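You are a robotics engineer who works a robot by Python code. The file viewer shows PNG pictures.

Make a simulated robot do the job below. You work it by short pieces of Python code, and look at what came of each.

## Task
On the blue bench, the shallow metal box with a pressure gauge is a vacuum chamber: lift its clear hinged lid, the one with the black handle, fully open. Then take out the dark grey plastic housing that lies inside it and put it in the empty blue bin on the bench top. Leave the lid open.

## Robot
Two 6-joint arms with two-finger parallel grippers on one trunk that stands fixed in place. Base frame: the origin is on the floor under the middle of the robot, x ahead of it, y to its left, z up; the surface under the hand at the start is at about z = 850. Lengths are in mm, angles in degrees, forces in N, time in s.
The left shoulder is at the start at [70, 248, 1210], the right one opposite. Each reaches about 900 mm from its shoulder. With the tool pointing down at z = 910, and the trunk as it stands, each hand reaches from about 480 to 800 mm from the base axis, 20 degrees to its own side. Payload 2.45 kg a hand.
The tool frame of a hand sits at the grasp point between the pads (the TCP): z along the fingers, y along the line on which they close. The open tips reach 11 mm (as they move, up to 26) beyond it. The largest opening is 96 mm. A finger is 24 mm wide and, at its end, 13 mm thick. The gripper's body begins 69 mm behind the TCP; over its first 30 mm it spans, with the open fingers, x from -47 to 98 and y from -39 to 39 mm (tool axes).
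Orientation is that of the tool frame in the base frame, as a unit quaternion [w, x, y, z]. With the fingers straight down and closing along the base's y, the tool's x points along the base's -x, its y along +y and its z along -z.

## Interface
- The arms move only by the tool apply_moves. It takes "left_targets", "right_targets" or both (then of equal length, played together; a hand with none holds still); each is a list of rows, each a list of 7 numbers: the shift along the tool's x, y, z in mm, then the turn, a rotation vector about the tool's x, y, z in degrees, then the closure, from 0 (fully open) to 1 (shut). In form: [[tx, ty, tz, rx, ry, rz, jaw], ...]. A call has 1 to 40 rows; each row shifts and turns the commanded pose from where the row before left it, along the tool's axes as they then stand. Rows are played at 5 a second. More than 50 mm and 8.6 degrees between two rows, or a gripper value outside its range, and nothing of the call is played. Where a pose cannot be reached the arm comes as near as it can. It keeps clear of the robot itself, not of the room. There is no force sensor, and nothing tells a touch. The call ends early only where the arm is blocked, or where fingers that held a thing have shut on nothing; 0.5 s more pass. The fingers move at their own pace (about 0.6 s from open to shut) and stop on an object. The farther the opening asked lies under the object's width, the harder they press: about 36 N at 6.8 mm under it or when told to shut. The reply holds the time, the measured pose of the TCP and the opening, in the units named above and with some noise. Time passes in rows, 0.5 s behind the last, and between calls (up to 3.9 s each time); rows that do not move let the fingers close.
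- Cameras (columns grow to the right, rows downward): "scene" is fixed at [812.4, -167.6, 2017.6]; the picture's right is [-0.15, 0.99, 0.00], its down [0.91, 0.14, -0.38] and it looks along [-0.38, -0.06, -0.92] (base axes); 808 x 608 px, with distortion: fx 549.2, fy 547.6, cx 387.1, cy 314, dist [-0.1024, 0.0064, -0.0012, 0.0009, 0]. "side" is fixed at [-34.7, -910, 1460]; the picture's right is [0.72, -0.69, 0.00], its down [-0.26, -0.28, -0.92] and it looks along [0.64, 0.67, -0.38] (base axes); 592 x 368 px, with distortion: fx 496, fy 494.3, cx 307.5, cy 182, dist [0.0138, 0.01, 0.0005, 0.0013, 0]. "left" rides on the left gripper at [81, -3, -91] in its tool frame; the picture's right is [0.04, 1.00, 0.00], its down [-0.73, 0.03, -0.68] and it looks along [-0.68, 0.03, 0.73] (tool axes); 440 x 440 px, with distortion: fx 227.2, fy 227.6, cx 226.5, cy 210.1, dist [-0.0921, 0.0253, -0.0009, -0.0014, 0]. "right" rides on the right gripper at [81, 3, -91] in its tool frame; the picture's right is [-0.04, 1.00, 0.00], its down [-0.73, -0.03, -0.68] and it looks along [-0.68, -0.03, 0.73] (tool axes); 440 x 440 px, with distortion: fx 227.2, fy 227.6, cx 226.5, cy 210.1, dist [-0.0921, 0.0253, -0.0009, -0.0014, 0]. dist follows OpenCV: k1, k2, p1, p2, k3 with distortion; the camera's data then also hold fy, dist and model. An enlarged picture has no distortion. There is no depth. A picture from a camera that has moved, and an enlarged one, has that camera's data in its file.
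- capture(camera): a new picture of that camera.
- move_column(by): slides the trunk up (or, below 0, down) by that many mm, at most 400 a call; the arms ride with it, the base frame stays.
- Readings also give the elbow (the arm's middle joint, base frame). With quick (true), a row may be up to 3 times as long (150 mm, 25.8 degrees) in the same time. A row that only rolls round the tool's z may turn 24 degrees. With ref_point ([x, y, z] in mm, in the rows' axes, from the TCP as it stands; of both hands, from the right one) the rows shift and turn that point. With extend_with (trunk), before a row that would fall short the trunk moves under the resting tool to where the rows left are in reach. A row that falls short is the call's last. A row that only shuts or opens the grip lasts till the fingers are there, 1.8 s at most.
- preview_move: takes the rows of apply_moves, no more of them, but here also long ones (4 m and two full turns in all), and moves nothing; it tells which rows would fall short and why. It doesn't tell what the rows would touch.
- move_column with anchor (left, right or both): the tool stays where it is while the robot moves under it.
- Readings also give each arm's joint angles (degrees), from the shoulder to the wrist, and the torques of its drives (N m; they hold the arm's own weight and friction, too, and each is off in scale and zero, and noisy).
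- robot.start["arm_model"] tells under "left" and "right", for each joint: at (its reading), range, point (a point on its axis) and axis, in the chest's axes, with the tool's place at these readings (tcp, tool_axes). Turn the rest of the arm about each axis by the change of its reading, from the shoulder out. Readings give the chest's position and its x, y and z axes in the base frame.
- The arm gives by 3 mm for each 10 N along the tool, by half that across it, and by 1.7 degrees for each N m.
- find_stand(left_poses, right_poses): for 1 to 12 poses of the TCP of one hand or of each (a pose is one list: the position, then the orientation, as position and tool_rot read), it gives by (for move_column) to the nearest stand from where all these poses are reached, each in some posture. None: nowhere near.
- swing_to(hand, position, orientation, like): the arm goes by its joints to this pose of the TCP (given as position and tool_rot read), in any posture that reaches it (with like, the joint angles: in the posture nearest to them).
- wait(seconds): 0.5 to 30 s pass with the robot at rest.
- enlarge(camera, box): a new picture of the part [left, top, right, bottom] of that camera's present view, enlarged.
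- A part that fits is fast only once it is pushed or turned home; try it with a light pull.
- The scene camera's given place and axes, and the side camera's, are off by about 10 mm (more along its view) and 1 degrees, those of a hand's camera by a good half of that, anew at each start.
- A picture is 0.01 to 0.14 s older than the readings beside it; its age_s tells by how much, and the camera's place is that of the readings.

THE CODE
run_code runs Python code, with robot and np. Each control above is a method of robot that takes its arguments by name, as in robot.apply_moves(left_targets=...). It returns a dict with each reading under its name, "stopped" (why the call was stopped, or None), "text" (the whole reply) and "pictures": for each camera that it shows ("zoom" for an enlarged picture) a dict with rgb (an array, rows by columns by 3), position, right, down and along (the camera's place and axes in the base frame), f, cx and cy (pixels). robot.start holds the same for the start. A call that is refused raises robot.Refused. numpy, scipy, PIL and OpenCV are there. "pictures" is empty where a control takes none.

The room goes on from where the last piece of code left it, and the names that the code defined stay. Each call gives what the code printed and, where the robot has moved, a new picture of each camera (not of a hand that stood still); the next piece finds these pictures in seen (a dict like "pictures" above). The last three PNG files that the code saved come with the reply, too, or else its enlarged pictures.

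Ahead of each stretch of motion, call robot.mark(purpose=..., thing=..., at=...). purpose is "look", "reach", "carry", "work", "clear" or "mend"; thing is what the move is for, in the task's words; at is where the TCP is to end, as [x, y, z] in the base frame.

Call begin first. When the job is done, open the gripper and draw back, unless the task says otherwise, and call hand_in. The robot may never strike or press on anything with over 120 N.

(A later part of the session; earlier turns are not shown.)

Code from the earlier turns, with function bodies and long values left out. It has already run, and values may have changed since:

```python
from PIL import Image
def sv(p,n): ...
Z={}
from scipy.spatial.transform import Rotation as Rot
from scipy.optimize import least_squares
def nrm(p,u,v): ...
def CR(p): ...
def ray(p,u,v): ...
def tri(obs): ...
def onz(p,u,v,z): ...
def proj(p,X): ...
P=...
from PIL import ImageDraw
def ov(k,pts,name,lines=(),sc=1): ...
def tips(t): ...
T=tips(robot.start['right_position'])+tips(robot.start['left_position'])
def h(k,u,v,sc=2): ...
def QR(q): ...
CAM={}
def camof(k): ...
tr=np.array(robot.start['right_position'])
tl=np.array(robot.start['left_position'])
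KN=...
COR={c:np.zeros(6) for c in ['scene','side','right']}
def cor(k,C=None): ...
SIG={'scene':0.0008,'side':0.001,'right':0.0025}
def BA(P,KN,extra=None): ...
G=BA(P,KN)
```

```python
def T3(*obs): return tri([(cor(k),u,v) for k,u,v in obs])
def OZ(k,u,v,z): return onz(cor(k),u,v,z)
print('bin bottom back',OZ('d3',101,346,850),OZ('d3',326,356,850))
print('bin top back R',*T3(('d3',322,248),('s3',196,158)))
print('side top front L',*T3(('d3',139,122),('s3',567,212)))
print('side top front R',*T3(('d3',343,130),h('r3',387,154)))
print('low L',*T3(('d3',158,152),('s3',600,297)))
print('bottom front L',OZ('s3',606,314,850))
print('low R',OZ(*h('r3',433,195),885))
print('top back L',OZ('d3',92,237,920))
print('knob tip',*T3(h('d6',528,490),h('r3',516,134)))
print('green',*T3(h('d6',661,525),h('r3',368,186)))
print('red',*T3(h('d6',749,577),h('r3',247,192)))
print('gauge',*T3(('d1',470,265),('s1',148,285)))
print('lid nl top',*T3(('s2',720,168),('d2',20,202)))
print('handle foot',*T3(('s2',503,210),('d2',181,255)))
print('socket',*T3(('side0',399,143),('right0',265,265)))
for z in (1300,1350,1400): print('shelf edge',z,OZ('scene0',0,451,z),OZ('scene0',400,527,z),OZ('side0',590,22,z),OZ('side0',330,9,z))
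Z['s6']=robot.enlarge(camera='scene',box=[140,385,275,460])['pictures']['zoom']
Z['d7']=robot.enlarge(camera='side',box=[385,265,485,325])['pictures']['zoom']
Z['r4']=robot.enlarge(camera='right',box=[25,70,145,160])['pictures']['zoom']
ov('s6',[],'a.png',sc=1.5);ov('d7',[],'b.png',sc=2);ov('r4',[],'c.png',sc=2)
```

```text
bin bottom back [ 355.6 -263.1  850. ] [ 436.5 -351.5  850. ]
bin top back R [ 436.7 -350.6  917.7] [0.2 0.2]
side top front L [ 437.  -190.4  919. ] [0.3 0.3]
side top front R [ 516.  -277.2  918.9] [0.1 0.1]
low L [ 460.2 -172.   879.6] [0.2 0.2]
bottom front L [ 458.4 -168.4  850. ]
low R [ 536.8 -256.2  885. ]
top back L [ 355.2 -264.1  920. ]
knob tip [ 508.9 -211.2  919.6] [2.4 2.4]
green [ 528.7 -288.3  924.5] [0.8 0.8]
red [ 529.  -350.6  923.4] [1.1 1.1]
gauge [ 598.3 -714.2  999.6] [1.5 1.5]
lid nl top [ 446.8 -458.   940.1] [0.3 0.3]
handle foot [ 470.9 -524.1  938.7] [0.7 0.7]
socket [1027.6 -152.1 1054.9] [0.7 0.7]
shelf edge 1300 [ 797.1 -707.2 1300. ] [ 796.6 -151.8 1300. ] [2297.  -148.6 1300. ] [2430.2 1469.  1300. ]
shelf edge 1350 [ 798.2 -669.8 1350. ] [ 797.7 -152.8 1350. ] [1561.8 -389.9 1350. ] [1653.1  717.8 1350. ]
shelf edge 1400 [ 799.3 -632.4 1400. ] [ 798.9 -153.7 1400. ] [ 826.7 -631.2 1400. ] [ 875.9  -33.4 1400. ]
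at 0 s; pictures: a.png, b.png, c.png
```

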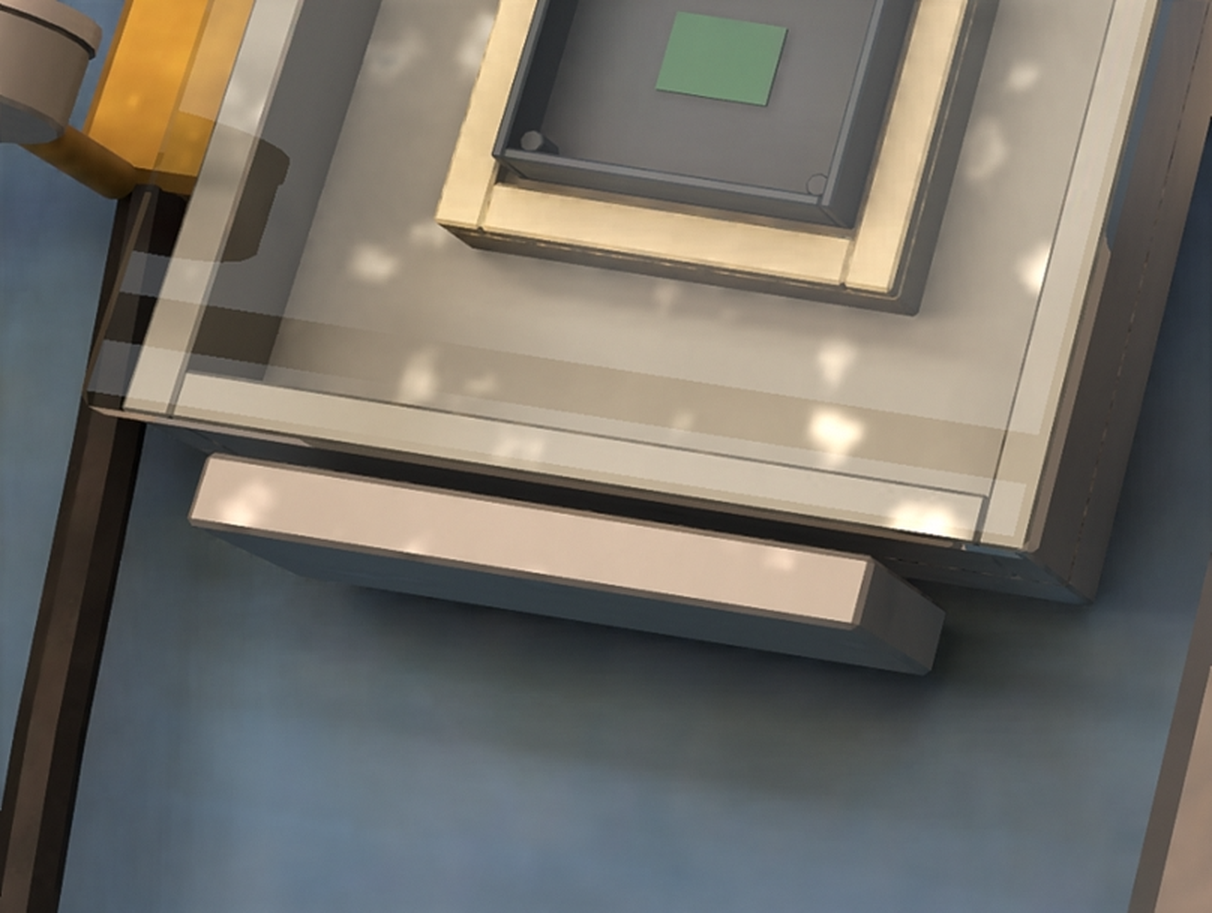

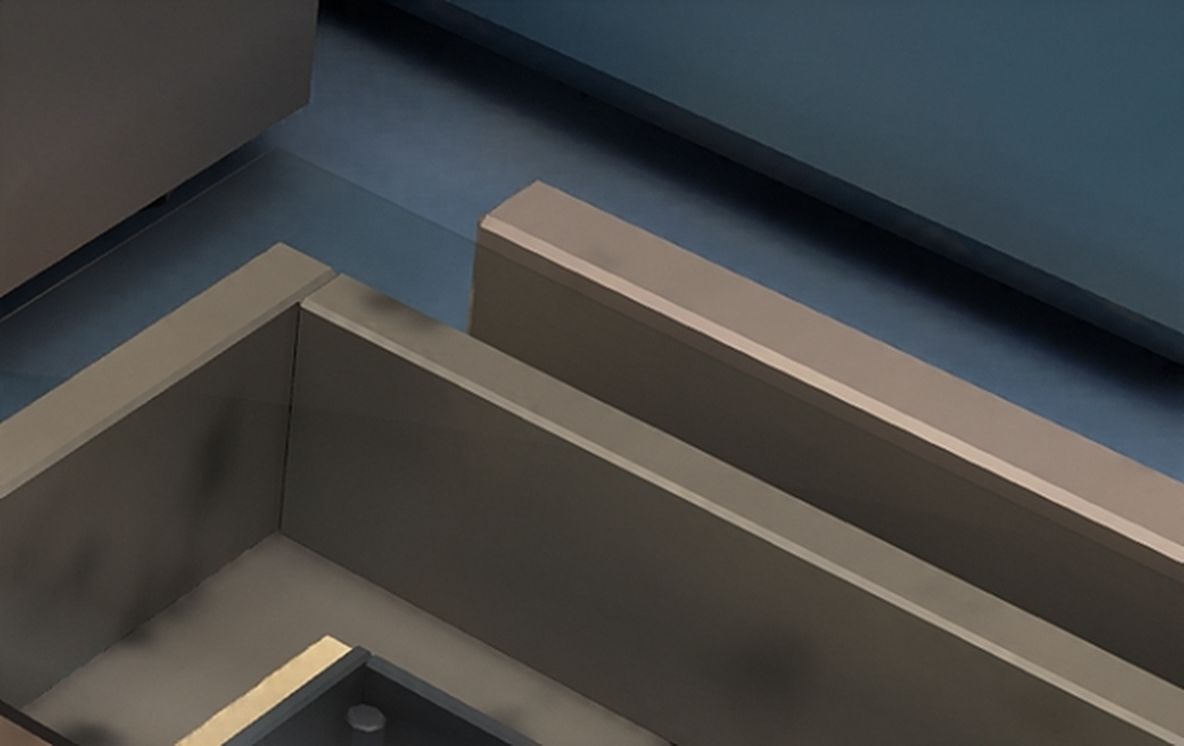

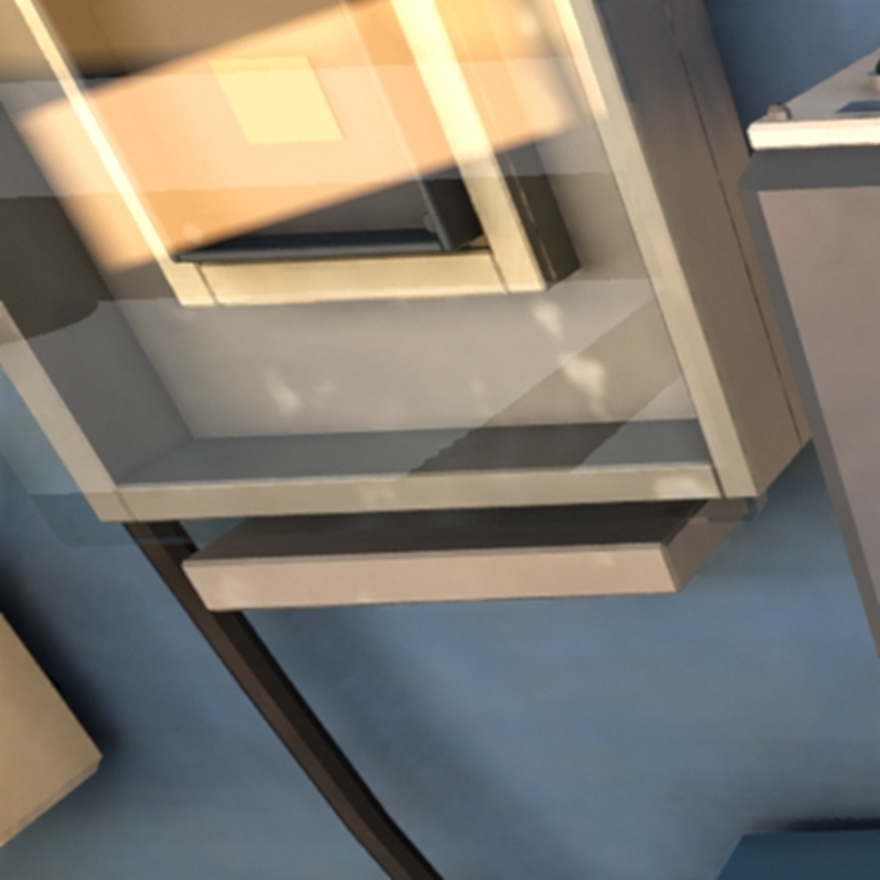

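```python
AM=robot.start['arm_model']['right']
CH=np.array(robot.start['chest position']);CA=np.array(robot.start['chest axes']).T
def fk(q,dz=0,allp=False):
    R=np.eye(3);t=np.zeros(3);ps=[]
    for i in range(7):
        a=np.array(AM['axis'][i]);p=np.array(AM['point'][i]);ps.append(CH+[0,0,dz]+CA@(R@p+t))
        if not a.any(): continue
        Ri=Rot.from_rotvec(a/np.linalg.norm(a)*np.radians(q[i]-AM['at'][i])).as_matrix()
        t=t+R@(p-Ri@p);R=R@Ri
    X=CH+[0,0,dz]+CA@(R@np.array(AM['tcp'])+t);Rt=CA@R@np.array(AM['tool_axes']).T
    return (X,Rt,ps) if allp else (X,Rt)
print(fk(AM['at']))
IDX=[0,1,3,4,5,6]
def ik(X,R,q0,dz=0):
    def f(x):
        q=np.zeros(7);q[IDX]=x;a,b=fk(q,dz);return np.r_[a-X,200*Rot.from_matrix(b@R.T).as_rotvec()]
    rg=np.array(AM['range'])[IDX]
    s=least_squares(f,np.clip(np.array(q0)[IDX],rg[:,0]+.1,rg[:,1]-.1),bounds=(rg[:,0],rg[:,1]));q=np.zeros(7);q[IDX]=s.x;return q,np.linalg.norm(s.fun)
RD=np.array([[0,1,0],[1,0,0],[0,0,-1.]]).T   # tool x=+y, y=+x, z down
def Rax(ax,d): return Rot.from_euler(ax,d,degrees=True).as_matrix()
def Rtool(th,lam): return Rax('y',-th)@Rax('x',-lam)@RD
print(np.round(Rtool(30,30),2).tolist())
HG=np.array([666,0,931.]);H0=np.array([470,-560,974.5])
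def hpos(a): return HG+Rax('y',a)@(H0-HG)
for lam in (25,30,35):
  q=AM['at'];print('lean',lam)
  for a in (0,20,40,60,80,90,95,98,100):
    th=30-27*a/100;R=Rtool(th,lam);X=hpos(a)-8*R[:,2];q,e=ik(X,R,q);print(a,X,q,round(e,1),fk(q,0,True)[2][3],fk(q,0,True)[2][5])
print(ik(np.array([549.5,-570,927]),RD,AM['at']))
print(ik(np.array([444,-263,900]),Rax('z',43)@RD,AM['at']))
print(ik(np.array([444,-263,1000]),Rax('z',43)@RD,AM['at']))
```

```text
(array([ 558.7, -247.9, 1325.1]), array([[-1.,  0.,  0.],
       [ 0.,  1.,  0.],
       [-0.,  0., -1.]]))
[[0.25, 0.87, 0.43], [0.87, 0.0, -0.5], [-0.43, 0.5, -0.75]]
lean 25
0 [ 466.4 -556.6  980.8] [ 158.3   77.3    0.   124.1 -134.9  -64.8  152.5] 0.0 [ 129.1 -614.4 1274.7] [ 372.8 -469.2 1142.9]
20 [ 493.7 -556.6 1045.5] [ 158.9   59.5    0.   118.  -114.3  -56.4  147.7] 0.0 [ 167.6 -571.5 1376.3] [ 415.8 -469.2 1215.7]
40 [ 541.4 -556.6 1097.2] [153.9  42.9   0.  105.  -89.5 -48.  132.9] 0.0 [ 219.  -503.5 1443.1] [ 479.9 -469.2 1274. ]
60 [ 603.9 -556.6 1129.5] [144.5  31.1   0.   85.9 -63.3 -48.3 111.2] 0.0 [ 282.  -441.8 1453.5] [ 559.3 -469.3 1311.4]
80 [ 673.7 -556.6 1138.7] [130.   23.3   0.   59.5 -42.7 -58.2  91.7] 0.0 [ 354.1 -396.2 1407.9] [ 646.4 -469.3 1324. ]
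90 [ 708.8 -556.6 1134.2] [119.1  20.4   0.   39.4 -34.4 -67.6  82.6] 0.0 [ 392.7 -378.6 1353.8] [ 690.2 -469.3 1320.5]
95 [ 725.9 -556.6 1129.7] [109.1  19.    0.   20.2 -29.2 -76.9  76.2] 0.0 [ 415.7 -370.4 1296.6] [ 711.7 -469.3 1316.4]
98 [ 735.9 -556.6 1126.3] [103.9  18.5   0.   10.4 -27.3 -80.6  73.6] 6.2 [ 423.1 -367.3 1265.3] [ 716.1 -466.6 1311.6]
100 [ 742.5 -556.6 1123.7] [103.6  18.4   0.   10.4 -27.4 -79.8  73.7] 11.4 [ 423.8 -366.1 1263.3] [ 717.4 -464.4 1307.8]
lean 30
0 [ 466.5 -556.   980.5] [ 150.4   66.9    0.   125.  -138.   -63.5  165.7] 0.0 [ 169.5 -593.5 1322.2] [ 377.1 -452.6 1135.4]
20 [ 493.8 -556.  1045.2] [ 155.2   54.7    0.   119.2 -117.7  -57.7  155.3] 0.0 [ 189.3 -554.3 1393.7] [ 419.4 -452.6 1207.9]
40 [ 541.5 -556.  1096.9] [152.1  40.1   0.  106.4 -94.2 -49.8 139.6] 0.0 [ 231.9 -489.9 1448.9] [ 482.7 -452.6 1265.8]
60 [ 604.  -556.  1129.2] [143.7  29.2   0.   87.6 -69.2 -49.2 117.9] 0.0 [ 289.1 -431.1 1455.5] [ 561.4 -452.7 1303. ]
80 [ 673.8 -556.  1138.4] [130.   21.9   0.   61.8 -48.7 -57.4  97.4] 0.0 [ 356.8 -387.7 1410.2] [ 647.7 -452.7 1315.4]
90 [ 708.8 -556.  1133.9] [119.9  19.2   0.   43.2 -40.3 -65.5  87.7] 0.0 [ 393.  -371.1 1359.8] [ 691.1 -452.7 1311.9]
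95 [ 725.9 -556.  1129.4] [112.2  17.9   0.   28.3 -35.8 -72.2  81.7] 0.0 [ 412.7 -363.6 1315.6] [ 712.4 -452.7 1307.8]
98 [ 735.9 -556.  1126. ] [103.2  17.3   0.   10.4 -31.9 -80.1  75.8] 2.1 [ 426.3 -359.3 1261.2] [ 722.  -451.8 1304. ]
100 [ 742.5 -556.  1123.4] [102.8  17.1   0.   10.4 -32.  -79.3  75.9] 7.4 [ 427.  -358.2 1259.1] [ 723.2 -449.8 1300.2]
lean 35
0 [ 466.7 -555.4  980.2] [ 146.6   61.8    0.   125.5 -139.4  -65.3  172. ] 4.8 [ 193.7 -578.9 1340.7] [ 379.7 -441.9 1129.9]
20 [ 494.  -555.4 1044.9] [ 151.5   49.9    0.   120.  -120.2  -59.6  162.2] 0.0 [ 212.4 -535.4 1407.4] [ 423.6 -436.8 1198.7]
40 [ 541.7 -555.4 1096.5] [150.   37.3   0.  107.4 -98.1 -52.1 145.8] 0.0 [ 246.  -475.4 1453.1] [ 486.  -436.8 1256.3]
60 [ 604.1 -555.4 1128.9] [142.6  27.3   0.   89.  -74.7 -50.6 124.2] 0.0 [ 297.3 -420.1 1456. ] [ 563.8 -436.9 1293.2]
80 [ 673.8 -555.4 1138.1] [129.7  20.5   0.   63.8 -54.7 -57.3 103.1] 0.0 [ 360.4 -379.1 1410.8] [ 649.2 -436.9 1305.5]
90 [ 708.8 -555.4 1133.5] [120.3  17.9   0.   46.1 -46.3 -64.2  92.8] 0.0 [ 394.2 -363.5 1363. ] [ 692.1 -436.9 1301.9]
95 [ 725.9 -555.4 1129. ] [113.5  16.8   0.   33.3 -42.  -69.6  86.8] 0.0 [ 412.1 -356.6 1324.7] [ 713.1 -436.9 1297.7]
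98 [ 735.9 -555.4 1125.6] [106.6  16.1   0.   19.5 -38.5 -75.5  81.4] 0.0 [ 424.7 -352.3 1282.8] [ 725.6 -436.9 1294.5]
100 [ 742.5 -555.4 1123. ] [102.   15.8   0.   10.4 -36.7 -78.9  78.1] 3.7 [ 429.9 -350.4 1254.2] [ 728.6 -435.6 1291.1]
(array([122.9,  41.7,   0. ,  75.4, -30.9, -44.7,  76.2]), np.float64(3.0866622508132414e-13))
(array([127.6,   3.7,   0. , 122.6, -24.7,  -5.4,  68.7]), np.float64(1.4787545307412052e-11))
(array([143.5,   3.9,   0. , 125.4, -10.1, -18.3,  54.3]), np.float64(3.461449096617549e-13))
at 0 s; pictures: none, as the robot has not moved
```

```python
from scipy.spatial.transform import Slerp
RD=np.array([[0,-1,0],[-1,0,0],[0,0,-1.]]).T  # camera on the outer side
CMD=[np.array(robot.start['right_position'],float),QR(robot.start['right_tool_rot']),0.0]
def rows(poses,start=None):
    X,R,_=start or CMD;out=[]
    for X1,R1,j in poses:
        out.append([float(v) for v in np.r_[R.T@(X1-X),np.degrees(Rot.from_matrix(R.T@R1).as_rotvec()),j]]);X,R=X1,R1
    return out
def bez(ps,s):
    ps=[np.array(p,float) for p in ps]
    while len(ps)>1: ps=[a+(b-a)*s for a,b in zip(ps,ps[1:])]
    return ps[0]
ease=lambda t:t*t*(3-2*t)
def path(ctrl,R1,j1,n,start=None):
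    X,R,j=start or CMD;sl=Slerp([0,1],Rot.from_matrix([R,R1]))
    return [(bez([X]+list(ctrl),s),sl(s).as_matrix(),j+(j1-j)*s) for s in ease(np.arange(1,n+1)/n)]
def rep(r):
    global LAST; LAST=r
    print('stopped',r['stopped'],'t',r['clock'],'pos',r['right_position'],'gap',r['right_finger_gap'],'chest',r['chest position'])
    print(' err',np.array(r['right_position'])-CMD[0],np.degrees(Rot.from_matrix(QR(r['right_tool_rot'])@CMD[1].T).as_rotvec()))
    print(' q',r['right_joint angles'],'tq',r['right_joint torques'])
def go(poses,**kw):
    r=robot.apply_moves(right_targets=rows(poses),**kw);CMD[:]=list(poses[-1]);rep(r);return r
def chk(poses):
    rw=np.array(rows(poses));print('max step',np.linalg.norm(rw[:,:3],axis=1).max(),np.linalg.norm(rw[:,3:6],axis=1).max(),len(rw))
    print(robot.preview_move(right_targets=rw.tolist())['text'])
jaw=lambda w:1-w/96
H0=np.array([470,-563,974.5])
Rg=Rtool(25,33);Xg=H0-6*Rg[:,2];Xp=Xg-65*Rg[:,2]
app=path([Xp-110*Rg[:,2],Xp],Rg,jaw(30),20)
chk(app)
q=AM['at']
for X,R,j in app[::2]+[app[-1]]:
    q,e=ik(X,R,q);ps=fk(q,0,True)[2];print(X,q,round(e,1),ps[3],ps[5])
```

```text
max step 36.123003262337 6.744425255646069 20
every row is in reach
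[ 561.8 -251.8 1320.3] [156.2   0.4   0.   74.4  -0.6 -81.9  -0.8] 0.0 [ 249.9 -250.2 1540.8] [ 562.4 -251.1 1526.9]
[ 545.6 -274.3 1298.2] [158.4   2.2   0.   81.9  -4.7 -76.9  -4.6] 0.0 [ 237.1 -262.2 1547.1] [ 547.  -265.1 1504.6]
[ 519.5 -312.3 1260.5] [161.1   5.9   0.   93.  -13.3 -68.7  -9.4] 0.0 [ 220.4 -286.3 1553.1] [ 520.7 -287.9 1465.6]
[ 490.6 -357.9 1214.5] [163.   11.7   0.  104.6 -27.4 -59.7 -11.6] 0.0 [ 207.2 -323.8 1552.4] [ 488.7 -314.  1416.3]
[ 465.2 -404.  1166.8] [163.5  19.6   0.  115.  -48.  -53.3  -8.7] 0.0 [ 200.2 -374.1 1540. ] [ 455.6 -339.4 1362.8]
[ 447.3 -445.2 1122.7] [162.6  29.4   0.  122.9 -72.3 -53.   -3.3] 0.0 [ 197.5 -432.  1512.7] [ 425.5 -361.9 1310.5]
[ 438.5 -478.2 1085.7] [160.8  39.6   0.  128.  -93.9 -58.   -1.6] 0.0 [ 194.5 -487.2 1472.8] [ 401.6 -380.6 1264. ]
[ 437.5 -501.8 1057.7] [ 158.7   48.5    0.   130.6 -109.7  -63.7   -4.9] 0.0 [ 189.  -529.3 1430.3] [ 385.2 -395.2 1226.8]
[ 440.8 -516.5 1039.1] [ 157.    54.7    0.   131.4 -120.2  -67.3  -10. ] 0.0 [ 183.3 -554.5 1397.2] [ 375.9 -405.6 1200.9]
[ 444.3 -523.5 1029.7] [ 155.9   57.7    0.   131.4 -125.5  -68.7  -13.5] 0.0 [ 180.1 -565.5 1380. ] [ 372.1 -411.1 1187.3]
[ 444.8 -524.3 1028.5] [ 155.7   58.1    0.   131.4 -126.2  -68.8  -13.9] 0.0 [ 179.7 -566.8 1377.8] [ 371.6 -411.8 1185.5]
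at 0 s; pictures: scene, side
```

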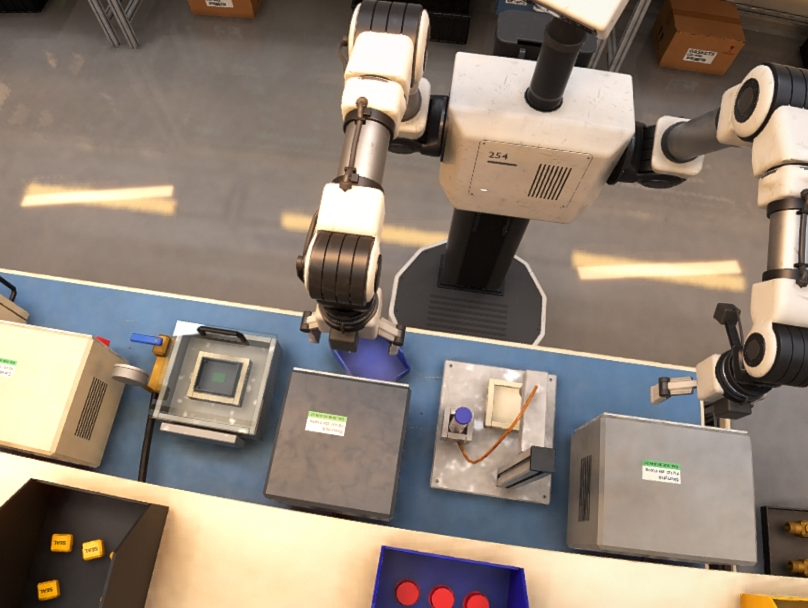

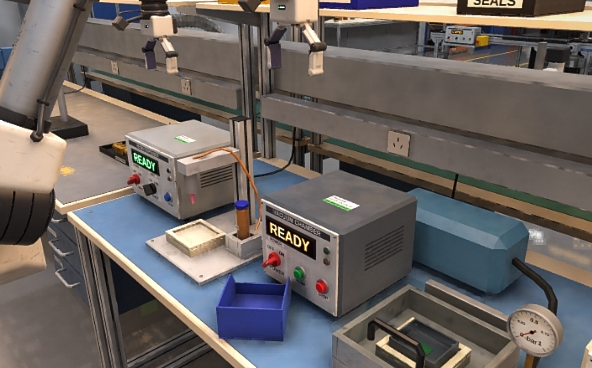

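```python
def hand_pts(w):
    ky=w/2+11;kz=-77+np.sqrt(53**2-(ky-22)**2);pts=[]
    for s in(-1,1):
        for x in(-12,12):
            for z in np.linspace(kz,kz+49,11): pts+=[[x,s*w/2,z],[x,s*(w/2+12),z]]
            for t in np.linspace(0,1,8): pts+=[[x,s*(22+(ky-22)*t+5),-77+(kz+77)*t]]
        for x in(-14,14):
            for a in np.radians(np.arange(0,360,30)): pts+=[[x,s*ky+8*np.cos(a),kz+8*np.sin(a)],[x,s*22+8*np.cos(a),-77+8*np.sin(a)]]
        for x in np.linspace(-30,30,5):
            for z in np.linspace(-77,-140,10): pts+=[[x,s*39,z]]
        for z in np.linspace(-80,-125,6): pts+=[[-47,s*18,z]]
        for x in(70,100):
            for z in(-85,-120): pts+=[[x,s*16,z]]
    return np.array(pts)
def boxd(p,lo,hi):
    d=np.maximum(np.array(lo)-p,p-np.array(hi));return np.where((d<0).all(1),d.max(1),np.linalg.norm(np.maximum(d,0),axis=1))
def lidclear(X,R,w,a):
    hp=hand_pts(w);p=(X+hp@R.T-HG)@Rax('y',a)+HG;d=boxd(p,[447,-682,924],[662,-458,939]);return round(d.min(),1),hp[d.argmin()]
for lam in(25,33,40):
  for d in(-4,4,12):
    for a,th in((95,5),(95,10),(98,7),(100,8),(100,12)):
        R=Rtool(th,lam);X=hpos(a)-d*R[:,2];W=X-206.6*R[:,2]
        print(lam,d,a,th,'reach',round(np.linalg.norm(W-[70,-248,1225])),*lidclear(X,R,12,a))
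print(lidclear(Xg,Rg,30,0),lidclear(Xg,Rg,12,0))
```

```text
25 -4 95 5 reach 685 6.7 [ 14.   25.  -24.2]
25 -4 95 10 reach 670 4.8 [-12.   24.1 -46.8]
25 -4 98 7 reach 688 4.8 [-12.   24.1 -46.8]
25 -4 100 8 reach 691 2.7 [-12.   24.1 -46.8]
25 -4 100 12 reach 679 0.5 [-12.   24.1 -46.8]
25 4 95 5 reach 684 6.5 [ 14.   25.  -24.2]
25 4 95 10 reach 668 3.3 [ 14.   25.  -24.2]
25 4 98 7 reach 687 3.3 [ 14.   25.  -24.2]
25 4 100 8 reach 689 2.0 [ 14.   25.  -24.2]
25 4 100 12 reach 677 0.5 [ 14.   25.  -24.2]
25 12 95 5 reach 683 6.2 [-14.   25.  -24.2]
25 12 95 10 reach 667 4.4 [-14.   25.  -24.2]
25 12 98 7 reach 686 4.4 [-14.   25.  -24.2]
25 12 100 8 reach 688 3.3 [-14.   23.9 -28.2]
25 12 100 12 reach 675 0.6 [ 14.   23.9 -20.2]
33 -4 95 5 reach 677 6.6 [ 14.   25.  -24.2]
33 -4 95 10 reach 663 4.6 [-12.   24.1 -46.8]
33 -4 98 7 reach 680 4.6 [-12.   24.1 -46.8]
33 -4 100 8 reach 683 3.4 [-12.   24.9 -54.4]
33 -4 100 12 reach 672 0.8 [-12.   24.9 -54.4]
33 4 95 5 reach 676 6.5 [ 14.   25.  -24.2]
33 4 95 10 reach 661 3.3 [ 14.   25.  -24.2]
33 4 98 7 reach 679 3.3 [ 14.   25.  -24.2]
33 4 100 8 reach 682 2.0 [ 14.   25.  -24.2]
33 4 100 12 reach 670 0.4 [ 14.   23.9 -28.2]
33 12 95 5 reach 675 6.9 [-14.   25.  -24.2]
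33 12 95 10 reach 659 5.5 [-14.   25.  -24.2]
33 12 98 7 reach 677 5.5 [-14.   25.  -24.2]
33 12 100 8 reach 680 3.3 [ 14.   23.9 -20.2]
33 12 100 12 reach 668 0.4 [ 14.   23.9 -20.2]
40 -4 95 5 reach 671 6.3 [-30.  39. -77.]
40 -4 95 10 reach 658 2.3 [-30.  39. -77.]
40 -4 98 7 reach 675 2.3 [-30.  39. -77.]
40 -4 100 8 reach 678 -0.2 [-30.  39. -77.]
40 -4 100 12 reach 668 -0.6 [-30.  39. -77.]
40 4 95 5 reach 670 6.2 [ 14.   25.  -24.2]
40 4 95 10 reach 656 3.4 [ 14.   25.  -24.2]
40 4 98 7 reach 673 3.4 [ 14.   25.  -24.2]
40 4 100 8 reach 677 2.3 [ 14.   25.  -24.2]
40 4 100 12 reach 666 0.7 [ 14.   23.9 -28.2]
40 12 95 5 reach 668 7.6 [-14.   25.  -24.2]
40 12 95 10 reach 654 4.9 [-12.   23.4 -39.3]
40 12 98 7 reach 672 4.9 [-12.   23.4 -39.3]
40 12 100 8 reach 675 2.9 [ 14.   23.9 -20.2]
40 12 100 12 reach 664 0.7 [ 14.   23.9 -20.2]
(np.float64(3.8), array([-12. ,  27. ,  24.8])) (np.float64(7.7), array([-12. ,  18. ,  24.8]))
at 0 s; pictures: none, as the robot has not moved
```

```python
H0=np.array([470,-560,974.5]);LAM=38
Rg=Rtool(22,LAM);Xg=H0-7*Rg[:,2];Xp=Xg-60*Rg[:,2]
print(lidclear(Xg,Rg,30,0))
app=path([Xp-100*Rg[:,2]+[0,-15,15],Xp],Rg,jaw(30),19)
chk(app)
robot.mark(purpose='reach',thing='black handle of the clear lid',at=Xg.tolist())
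r=go(app)
Z['r5']=r['pictures']['right'] if 'right' in r['pictures'] else robot.capture(camera='right')['pictures']['right']
Z['r6']=robot.enlarge(camera='right',box=[20,20,340,340])['pictures']['zoom']
ov(cor('r5'),[G[k] for k in G if k[:2] in('ne','h_','ha','wa','st')],'a.png',sc=2.5,lines=[[[470,-530,974.5],[470,-610,974.5]]])
```

```text
(np.float64(5.5), array([-12. ,  27. ,  24.8]))
max step 38.06080634768764 7.181730112555544 19
every row is in reach
stopped None t 4.8 pos [449.4, -518.8, 1024.5] gap 30.3 chest [3.6, -1.3, 1210.3]
 err [-0.8 -0.   1. ] [ 0.1 -0.  -0.1]
 q [149.3, 46.9, 0.0, 131.1, -123.4, -66.9, -6.0] tq [14.19, -11.3, 0.97, -3.13, -0.18, -0.33, -0.02]
at 5 s; pictures: scene, right, side, a.png
```

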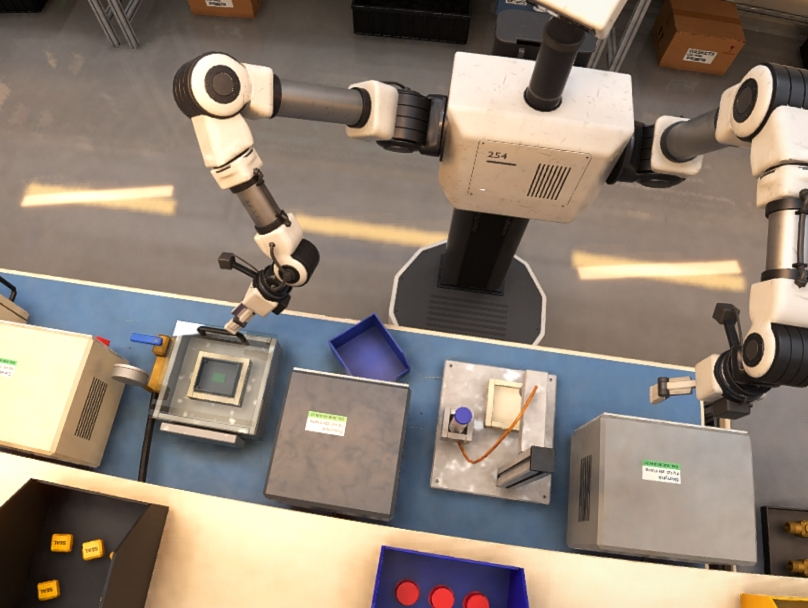

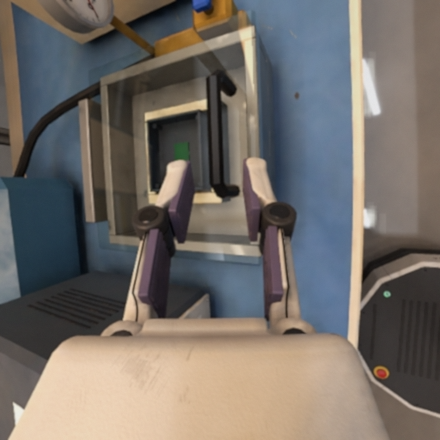

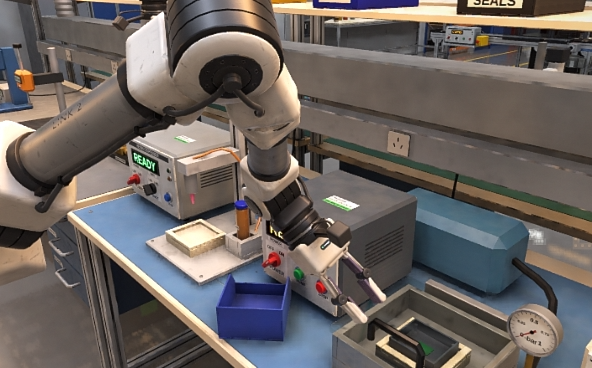

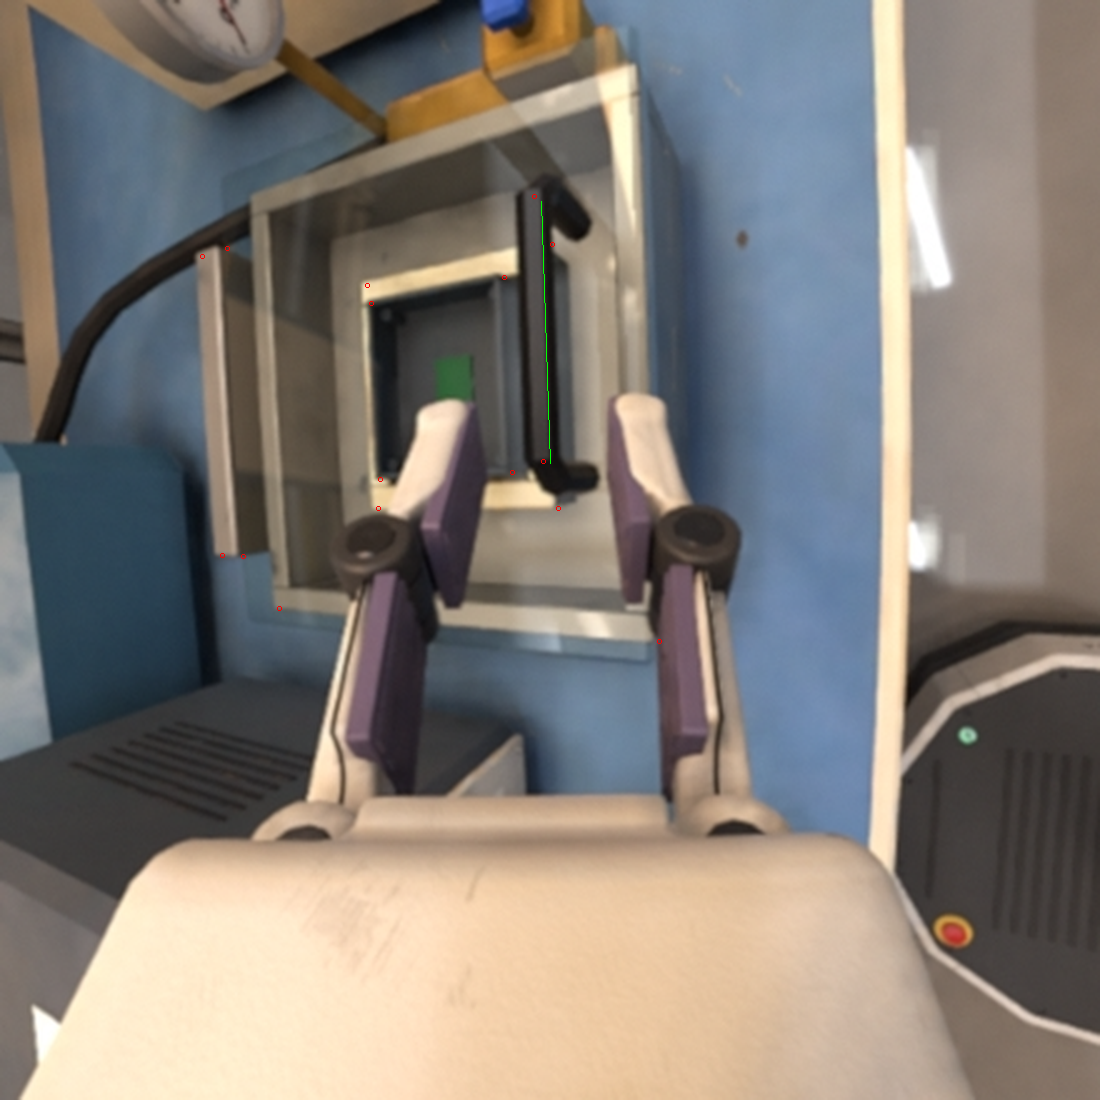

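```python
for k,(u,v) in {'wall_fl':(274,609),'nest_fr':(361,285),'nest_fl':(373,509),'nest_nl':(555,508),'stop_nl':(238,556),'stop_fl':(216,555),'stop_nr':(221,245),'stop_fr':(197,254),'h_fr':(370,304),'h_fl':(378,480)}.items(): P[k].append(h('r5',u,v,2.5))
G=BA(P,KN)
Z['s7']=robot.enlarge(camera='scene',box=[305,300,435,400])['pictures']['zoom']
Z['d8']=robot.enlarge(camera='side',box=[310,265,470,368])['pictures']['zoom']
Z['s8']=robot.enlarge(camera='scene',box=[185,280,295,363])['pictures']['zoom']
def hp_now(w=None): return np.array(LAST['right_position'])+hand_pts(w or LAST['right_finger_gap'])@QR(LAST['right_tool_rot']).T
bar=[[[470,-530,974.5],[470,-610,974.5]]]
ov(cor('s7'),[],'a.png');ov(cor('d8'),hp_now(),'b.png',sc=2,lines=bar);ov(cor('s8'),hp_now(),'c.png',sc=1.5,lines=bar)
```

```text
scene [2.8, -3.24, -5.74, 0.09, -0.03, 0.12]
side [2.79, 4.08, 0.45, 0.63, -0.22, -0.08]
right [4.8, 1.62, 1.79, 0.09, 0.25, -0.02]
rms 0.46702409984872995
wall_nl [ 451.1 -460.5  924.1] [0.2 0.2]
wall_fl [ 660.2 -460.4  925.7] [0.7 0.8 1.4 0.3]
nest_nr [ 500.  -626.7  905.7] [0.2 0.2]
nest_nl [ 499.9 -512.1  907.1] [0.6 0.3 0.5 0.2]
nest_fl [ 601.4 -512.9  908.2] [1.1 0.6 0.9 0.4]
nest_fr [ 601.6 -625.8  908.8] [0.4 0.4 0.5 0.4]
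h_nr [ 514.6 -610.3  921.9] [0.4 0.4]
h_nl [ 514.1 -528.1  922.1] [0.2 0.2]
h_fl [ 586.2 -527.5  921.5] [0.4 0.5 0.7]
h_fr [ 586.6 -610.8  921.1] [0.2 0.7 0.8]
stop_nl [ 668.7 -490.5  938.5] [0.2 0.3 0.6 0.2]
stop_fl [ 683.9 -490.8  940.4] [0.4 0.2 0.8 0.6]
stop_nr [ 668.9 -650.1  937.2] [0.2 0.5 0.7]
stop_fr [ 684.6 -648.2  940. ] [0.3 0.6 0.4]
hand_l [ 470.5 -530.1  982.3] [0.5 0.5]
hand_r [ 470.5 -608.2  982. ] [0. 0.]
lab_nr [ 619.1 -337.7 1050.6] [0.4 0.8 0.5]
lab_nl [ 618.  -268.1 1052.4] [0.6 0.4 0.6]
lab_fl [ 653.6 -268.2 1051.7] [0.7 0.9 0.4]
lab_fr [ 654.  -337.9 1050.8] [0.3 0.6 0.5]
dot [ 547.7 -132.2  851.4] [0.3 0.3 0.6]
cap [570.4 -56.9 990.2] [0.7 0.7 1.1]
scr1 [435.3 -81.9 866.6] [0.1 0.1]
scr2 [686.2 -82.2 864.4] [0.2 0.2]
scr3 [435.2 138.9 866.1] [0. 0.]
pan_r [ 541.7 -383.2 1044.5] [1.4 0.8 0.9]
pan_l [ 541.1 -167.8 1044.5] [0.8 1.  0.7]
at 5 s; pictures: a.png, b.png, c.png
```

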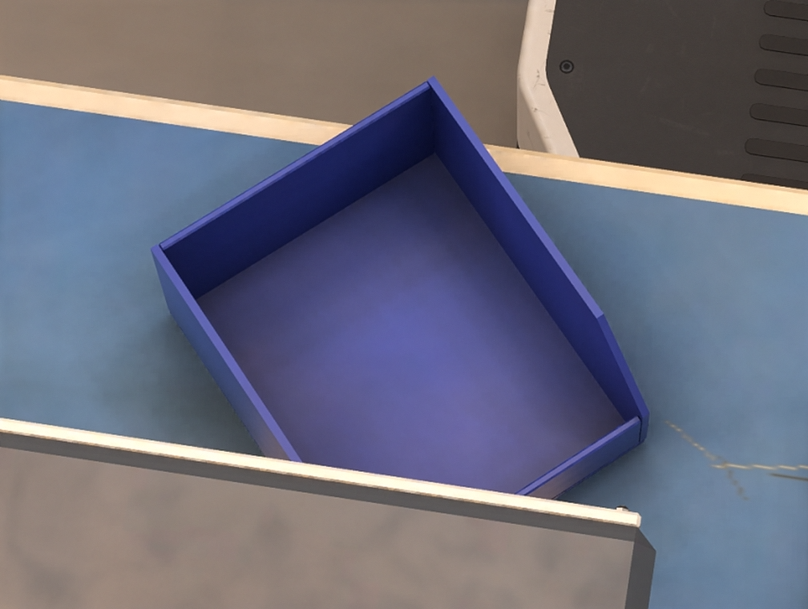

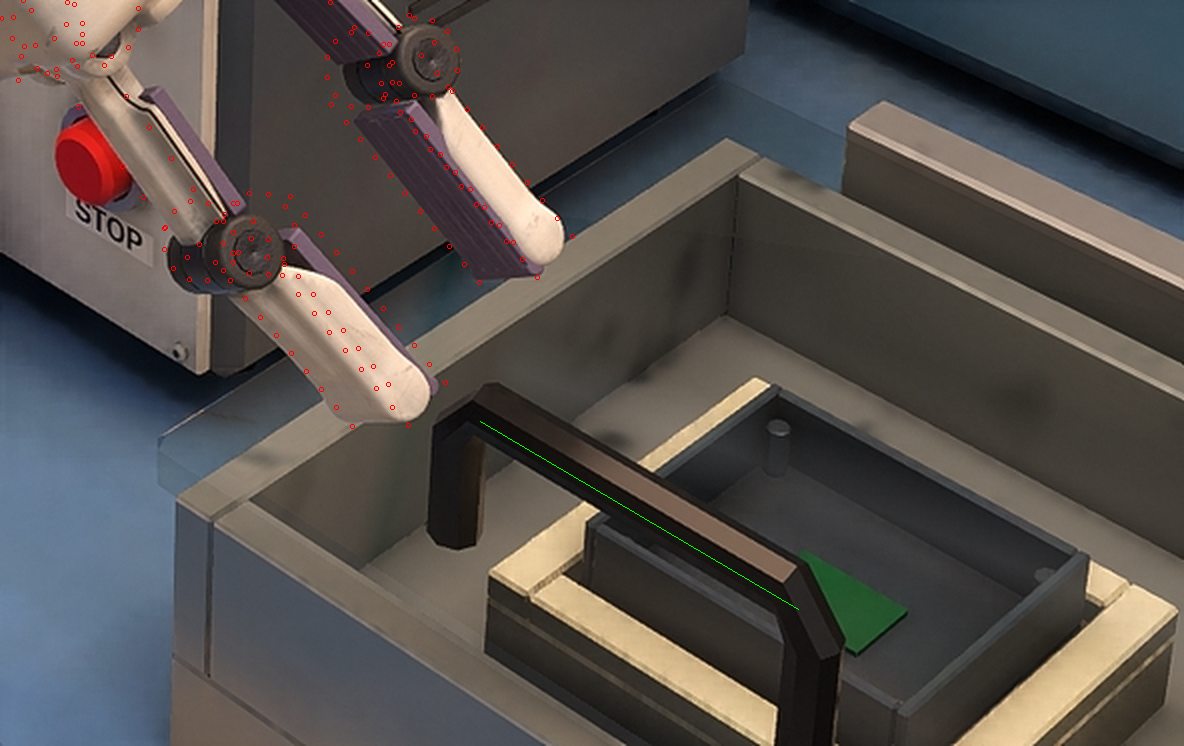

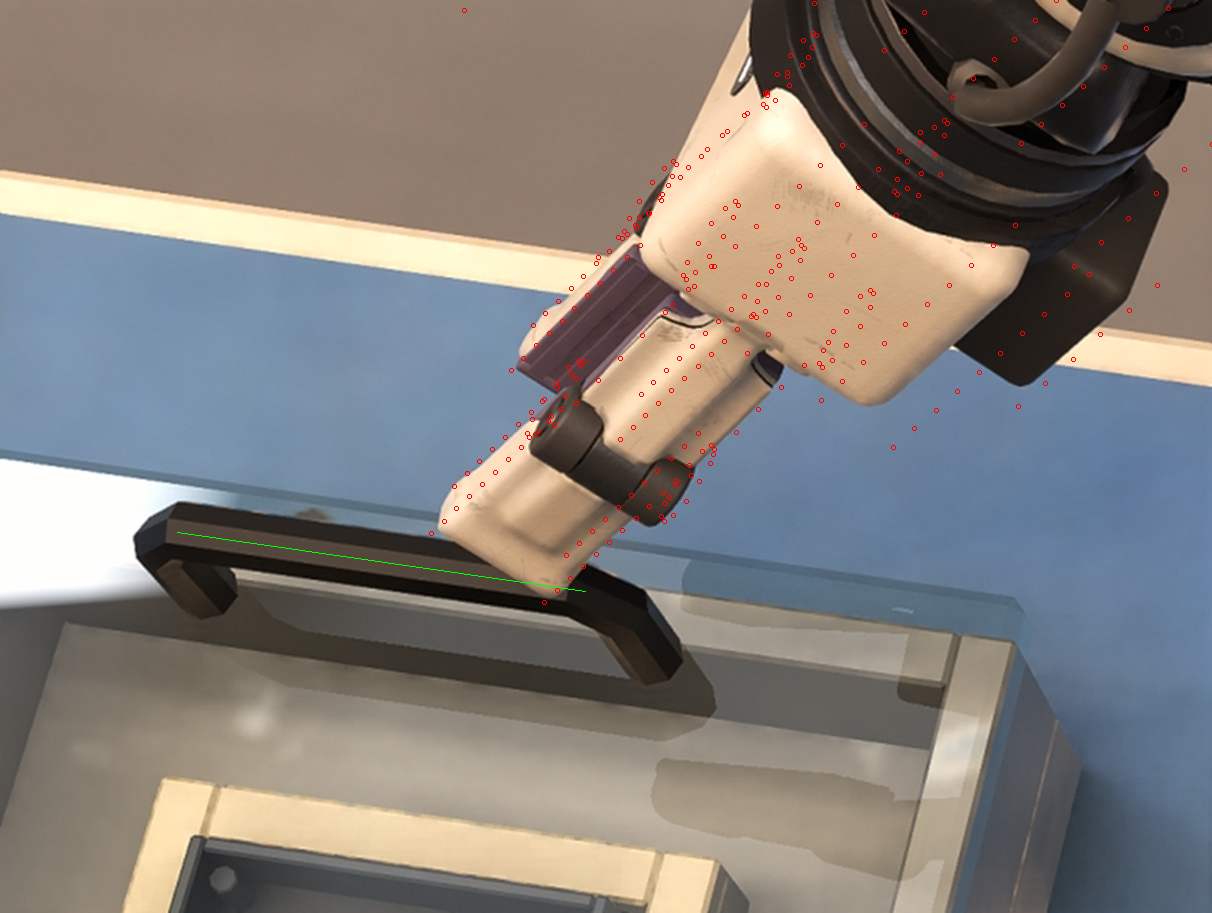

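```python
H0=np.array([471,-560,976.5]);HG=np.array([666,0,932.])
Xg=H0-7*Rg[:,2]
robot.mark(purpose='reach',thing='black handle of the clear lid',at=Xg.tolist())
r=go(path([Xg],Rg,jaw(30),6)+[(Xg,Rg,jaw(6))])
Z['r7']=r['pictures']['right']
Z['d9']=robot.enlarge(camera='side',box=[310,265,470,368])['pictures']['zoom']
ov('d9',[],'a.png',sc=2);ov('r7',[],'b.png',sc=2)
```

```text
stopped None t 7.4 pos [467.4, -554.4, 984.1] gap 11.7 chest [4.7, -0.7, 1209.8]
 err [-1.5  1.3  2.5] [ 0.2  0.1 -0. ]
 q [142.3, 50.8, 0.0, 123.3, -129.1, -63.6, -7.6] tq [14.6, -10.42, 1.18, -2.87, 0.03, -0.56, -0.07]
Traceback (most recent call last):
  File "code13", line 6, in <module>
    Z['r7']=r['pictures']['right']
            ~~~~~~~~~~~~~^^^^^^^^^
KeyError: 'right'
at 7 s; pictures: scene, right, side
```

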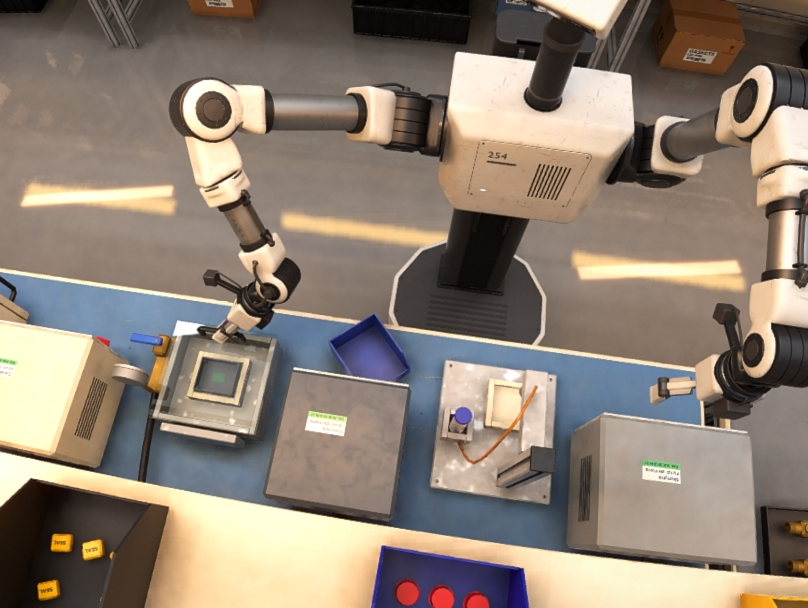

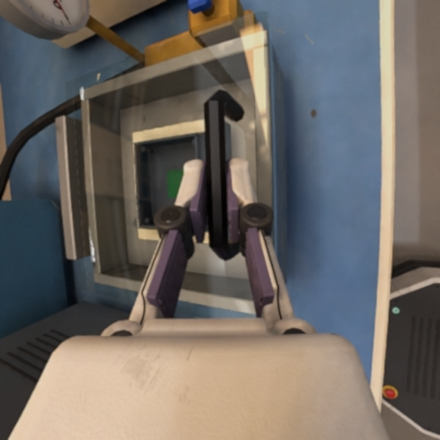

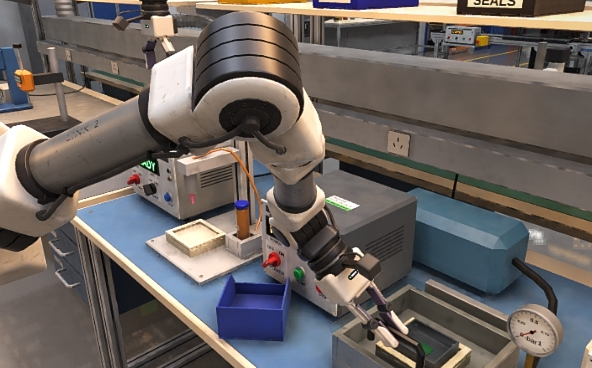

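```python
Z['r7']=seen['right']
def lidpose(a,j=jaw(6),d=7):
    R=Rtool(22-15*a/100,LAM);return (hpos(a)-d*R[:,2],R,j)
arc=[lidpose(a) for a in (1,3,6,10,14.5,19,23.5,28,32,35.5,38.5,40)]
robot.mark(purpose='work',thing='clear hinged lid',at=arc[-1][0].tolist())
r=go(arc)
Z['d9']=robot.enlarge(camera='side',box=[330,190,560,335])['pictures']['zoom']
Z['s9']=robot.enlarge(camera='scene',box=[110,320,290,455])['pictures']['zoom']
Z['r9']=robot.capture(camera='right')['pictures']['right']
def lidlines(a,hg=None):
    hg=HG if hg is None else hg;f=lambda p:(np.array(p,float)-hg)@Rax('y',a).T+hg;L=[]
    def dens(ps): return np.vstack([np.linspace(a,b,8) for a,b in zip(ps,ps[1:])])
    for z in(926,941): L.append(f(dens([[448,-458,z],[663,-458,z],[663,-681,z],[448,-681,z],[448,-458,z]])))
    L.append(f([[471,-523,941],[471,-523,968],[471,-531,976.5],[471,-607,976.5],[471,-615,968],[471,-615,941]]));return L
ov(cor('d9'),[],'a.png',sc=2,lines=lidlines(40));ov(cor('s9'),[],'b.png',sc=1.5,lines=lidlines(40));ov(cor('r9'),[],'c.png',sc=2.5,lines=lidlines(40))
```

```text
stopped None t 10.2 pos [535.3, -554.7, 1100.5] gap 11.7 chest [-0.2, 0.4, 1209.5]
 err [-8.4  1.   3.8] [-0.3  0.5 -0.6]
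 q [148.8, 34.4, 0.0, 107.0, -95.2, -55.4, -35.6] tq [16.02, -10.86, 0.87, -6.62, -1.07, 2.35, -0.04]
at 10 s; pictures: scene, right, left, side, a.png, b.png, c.png
```

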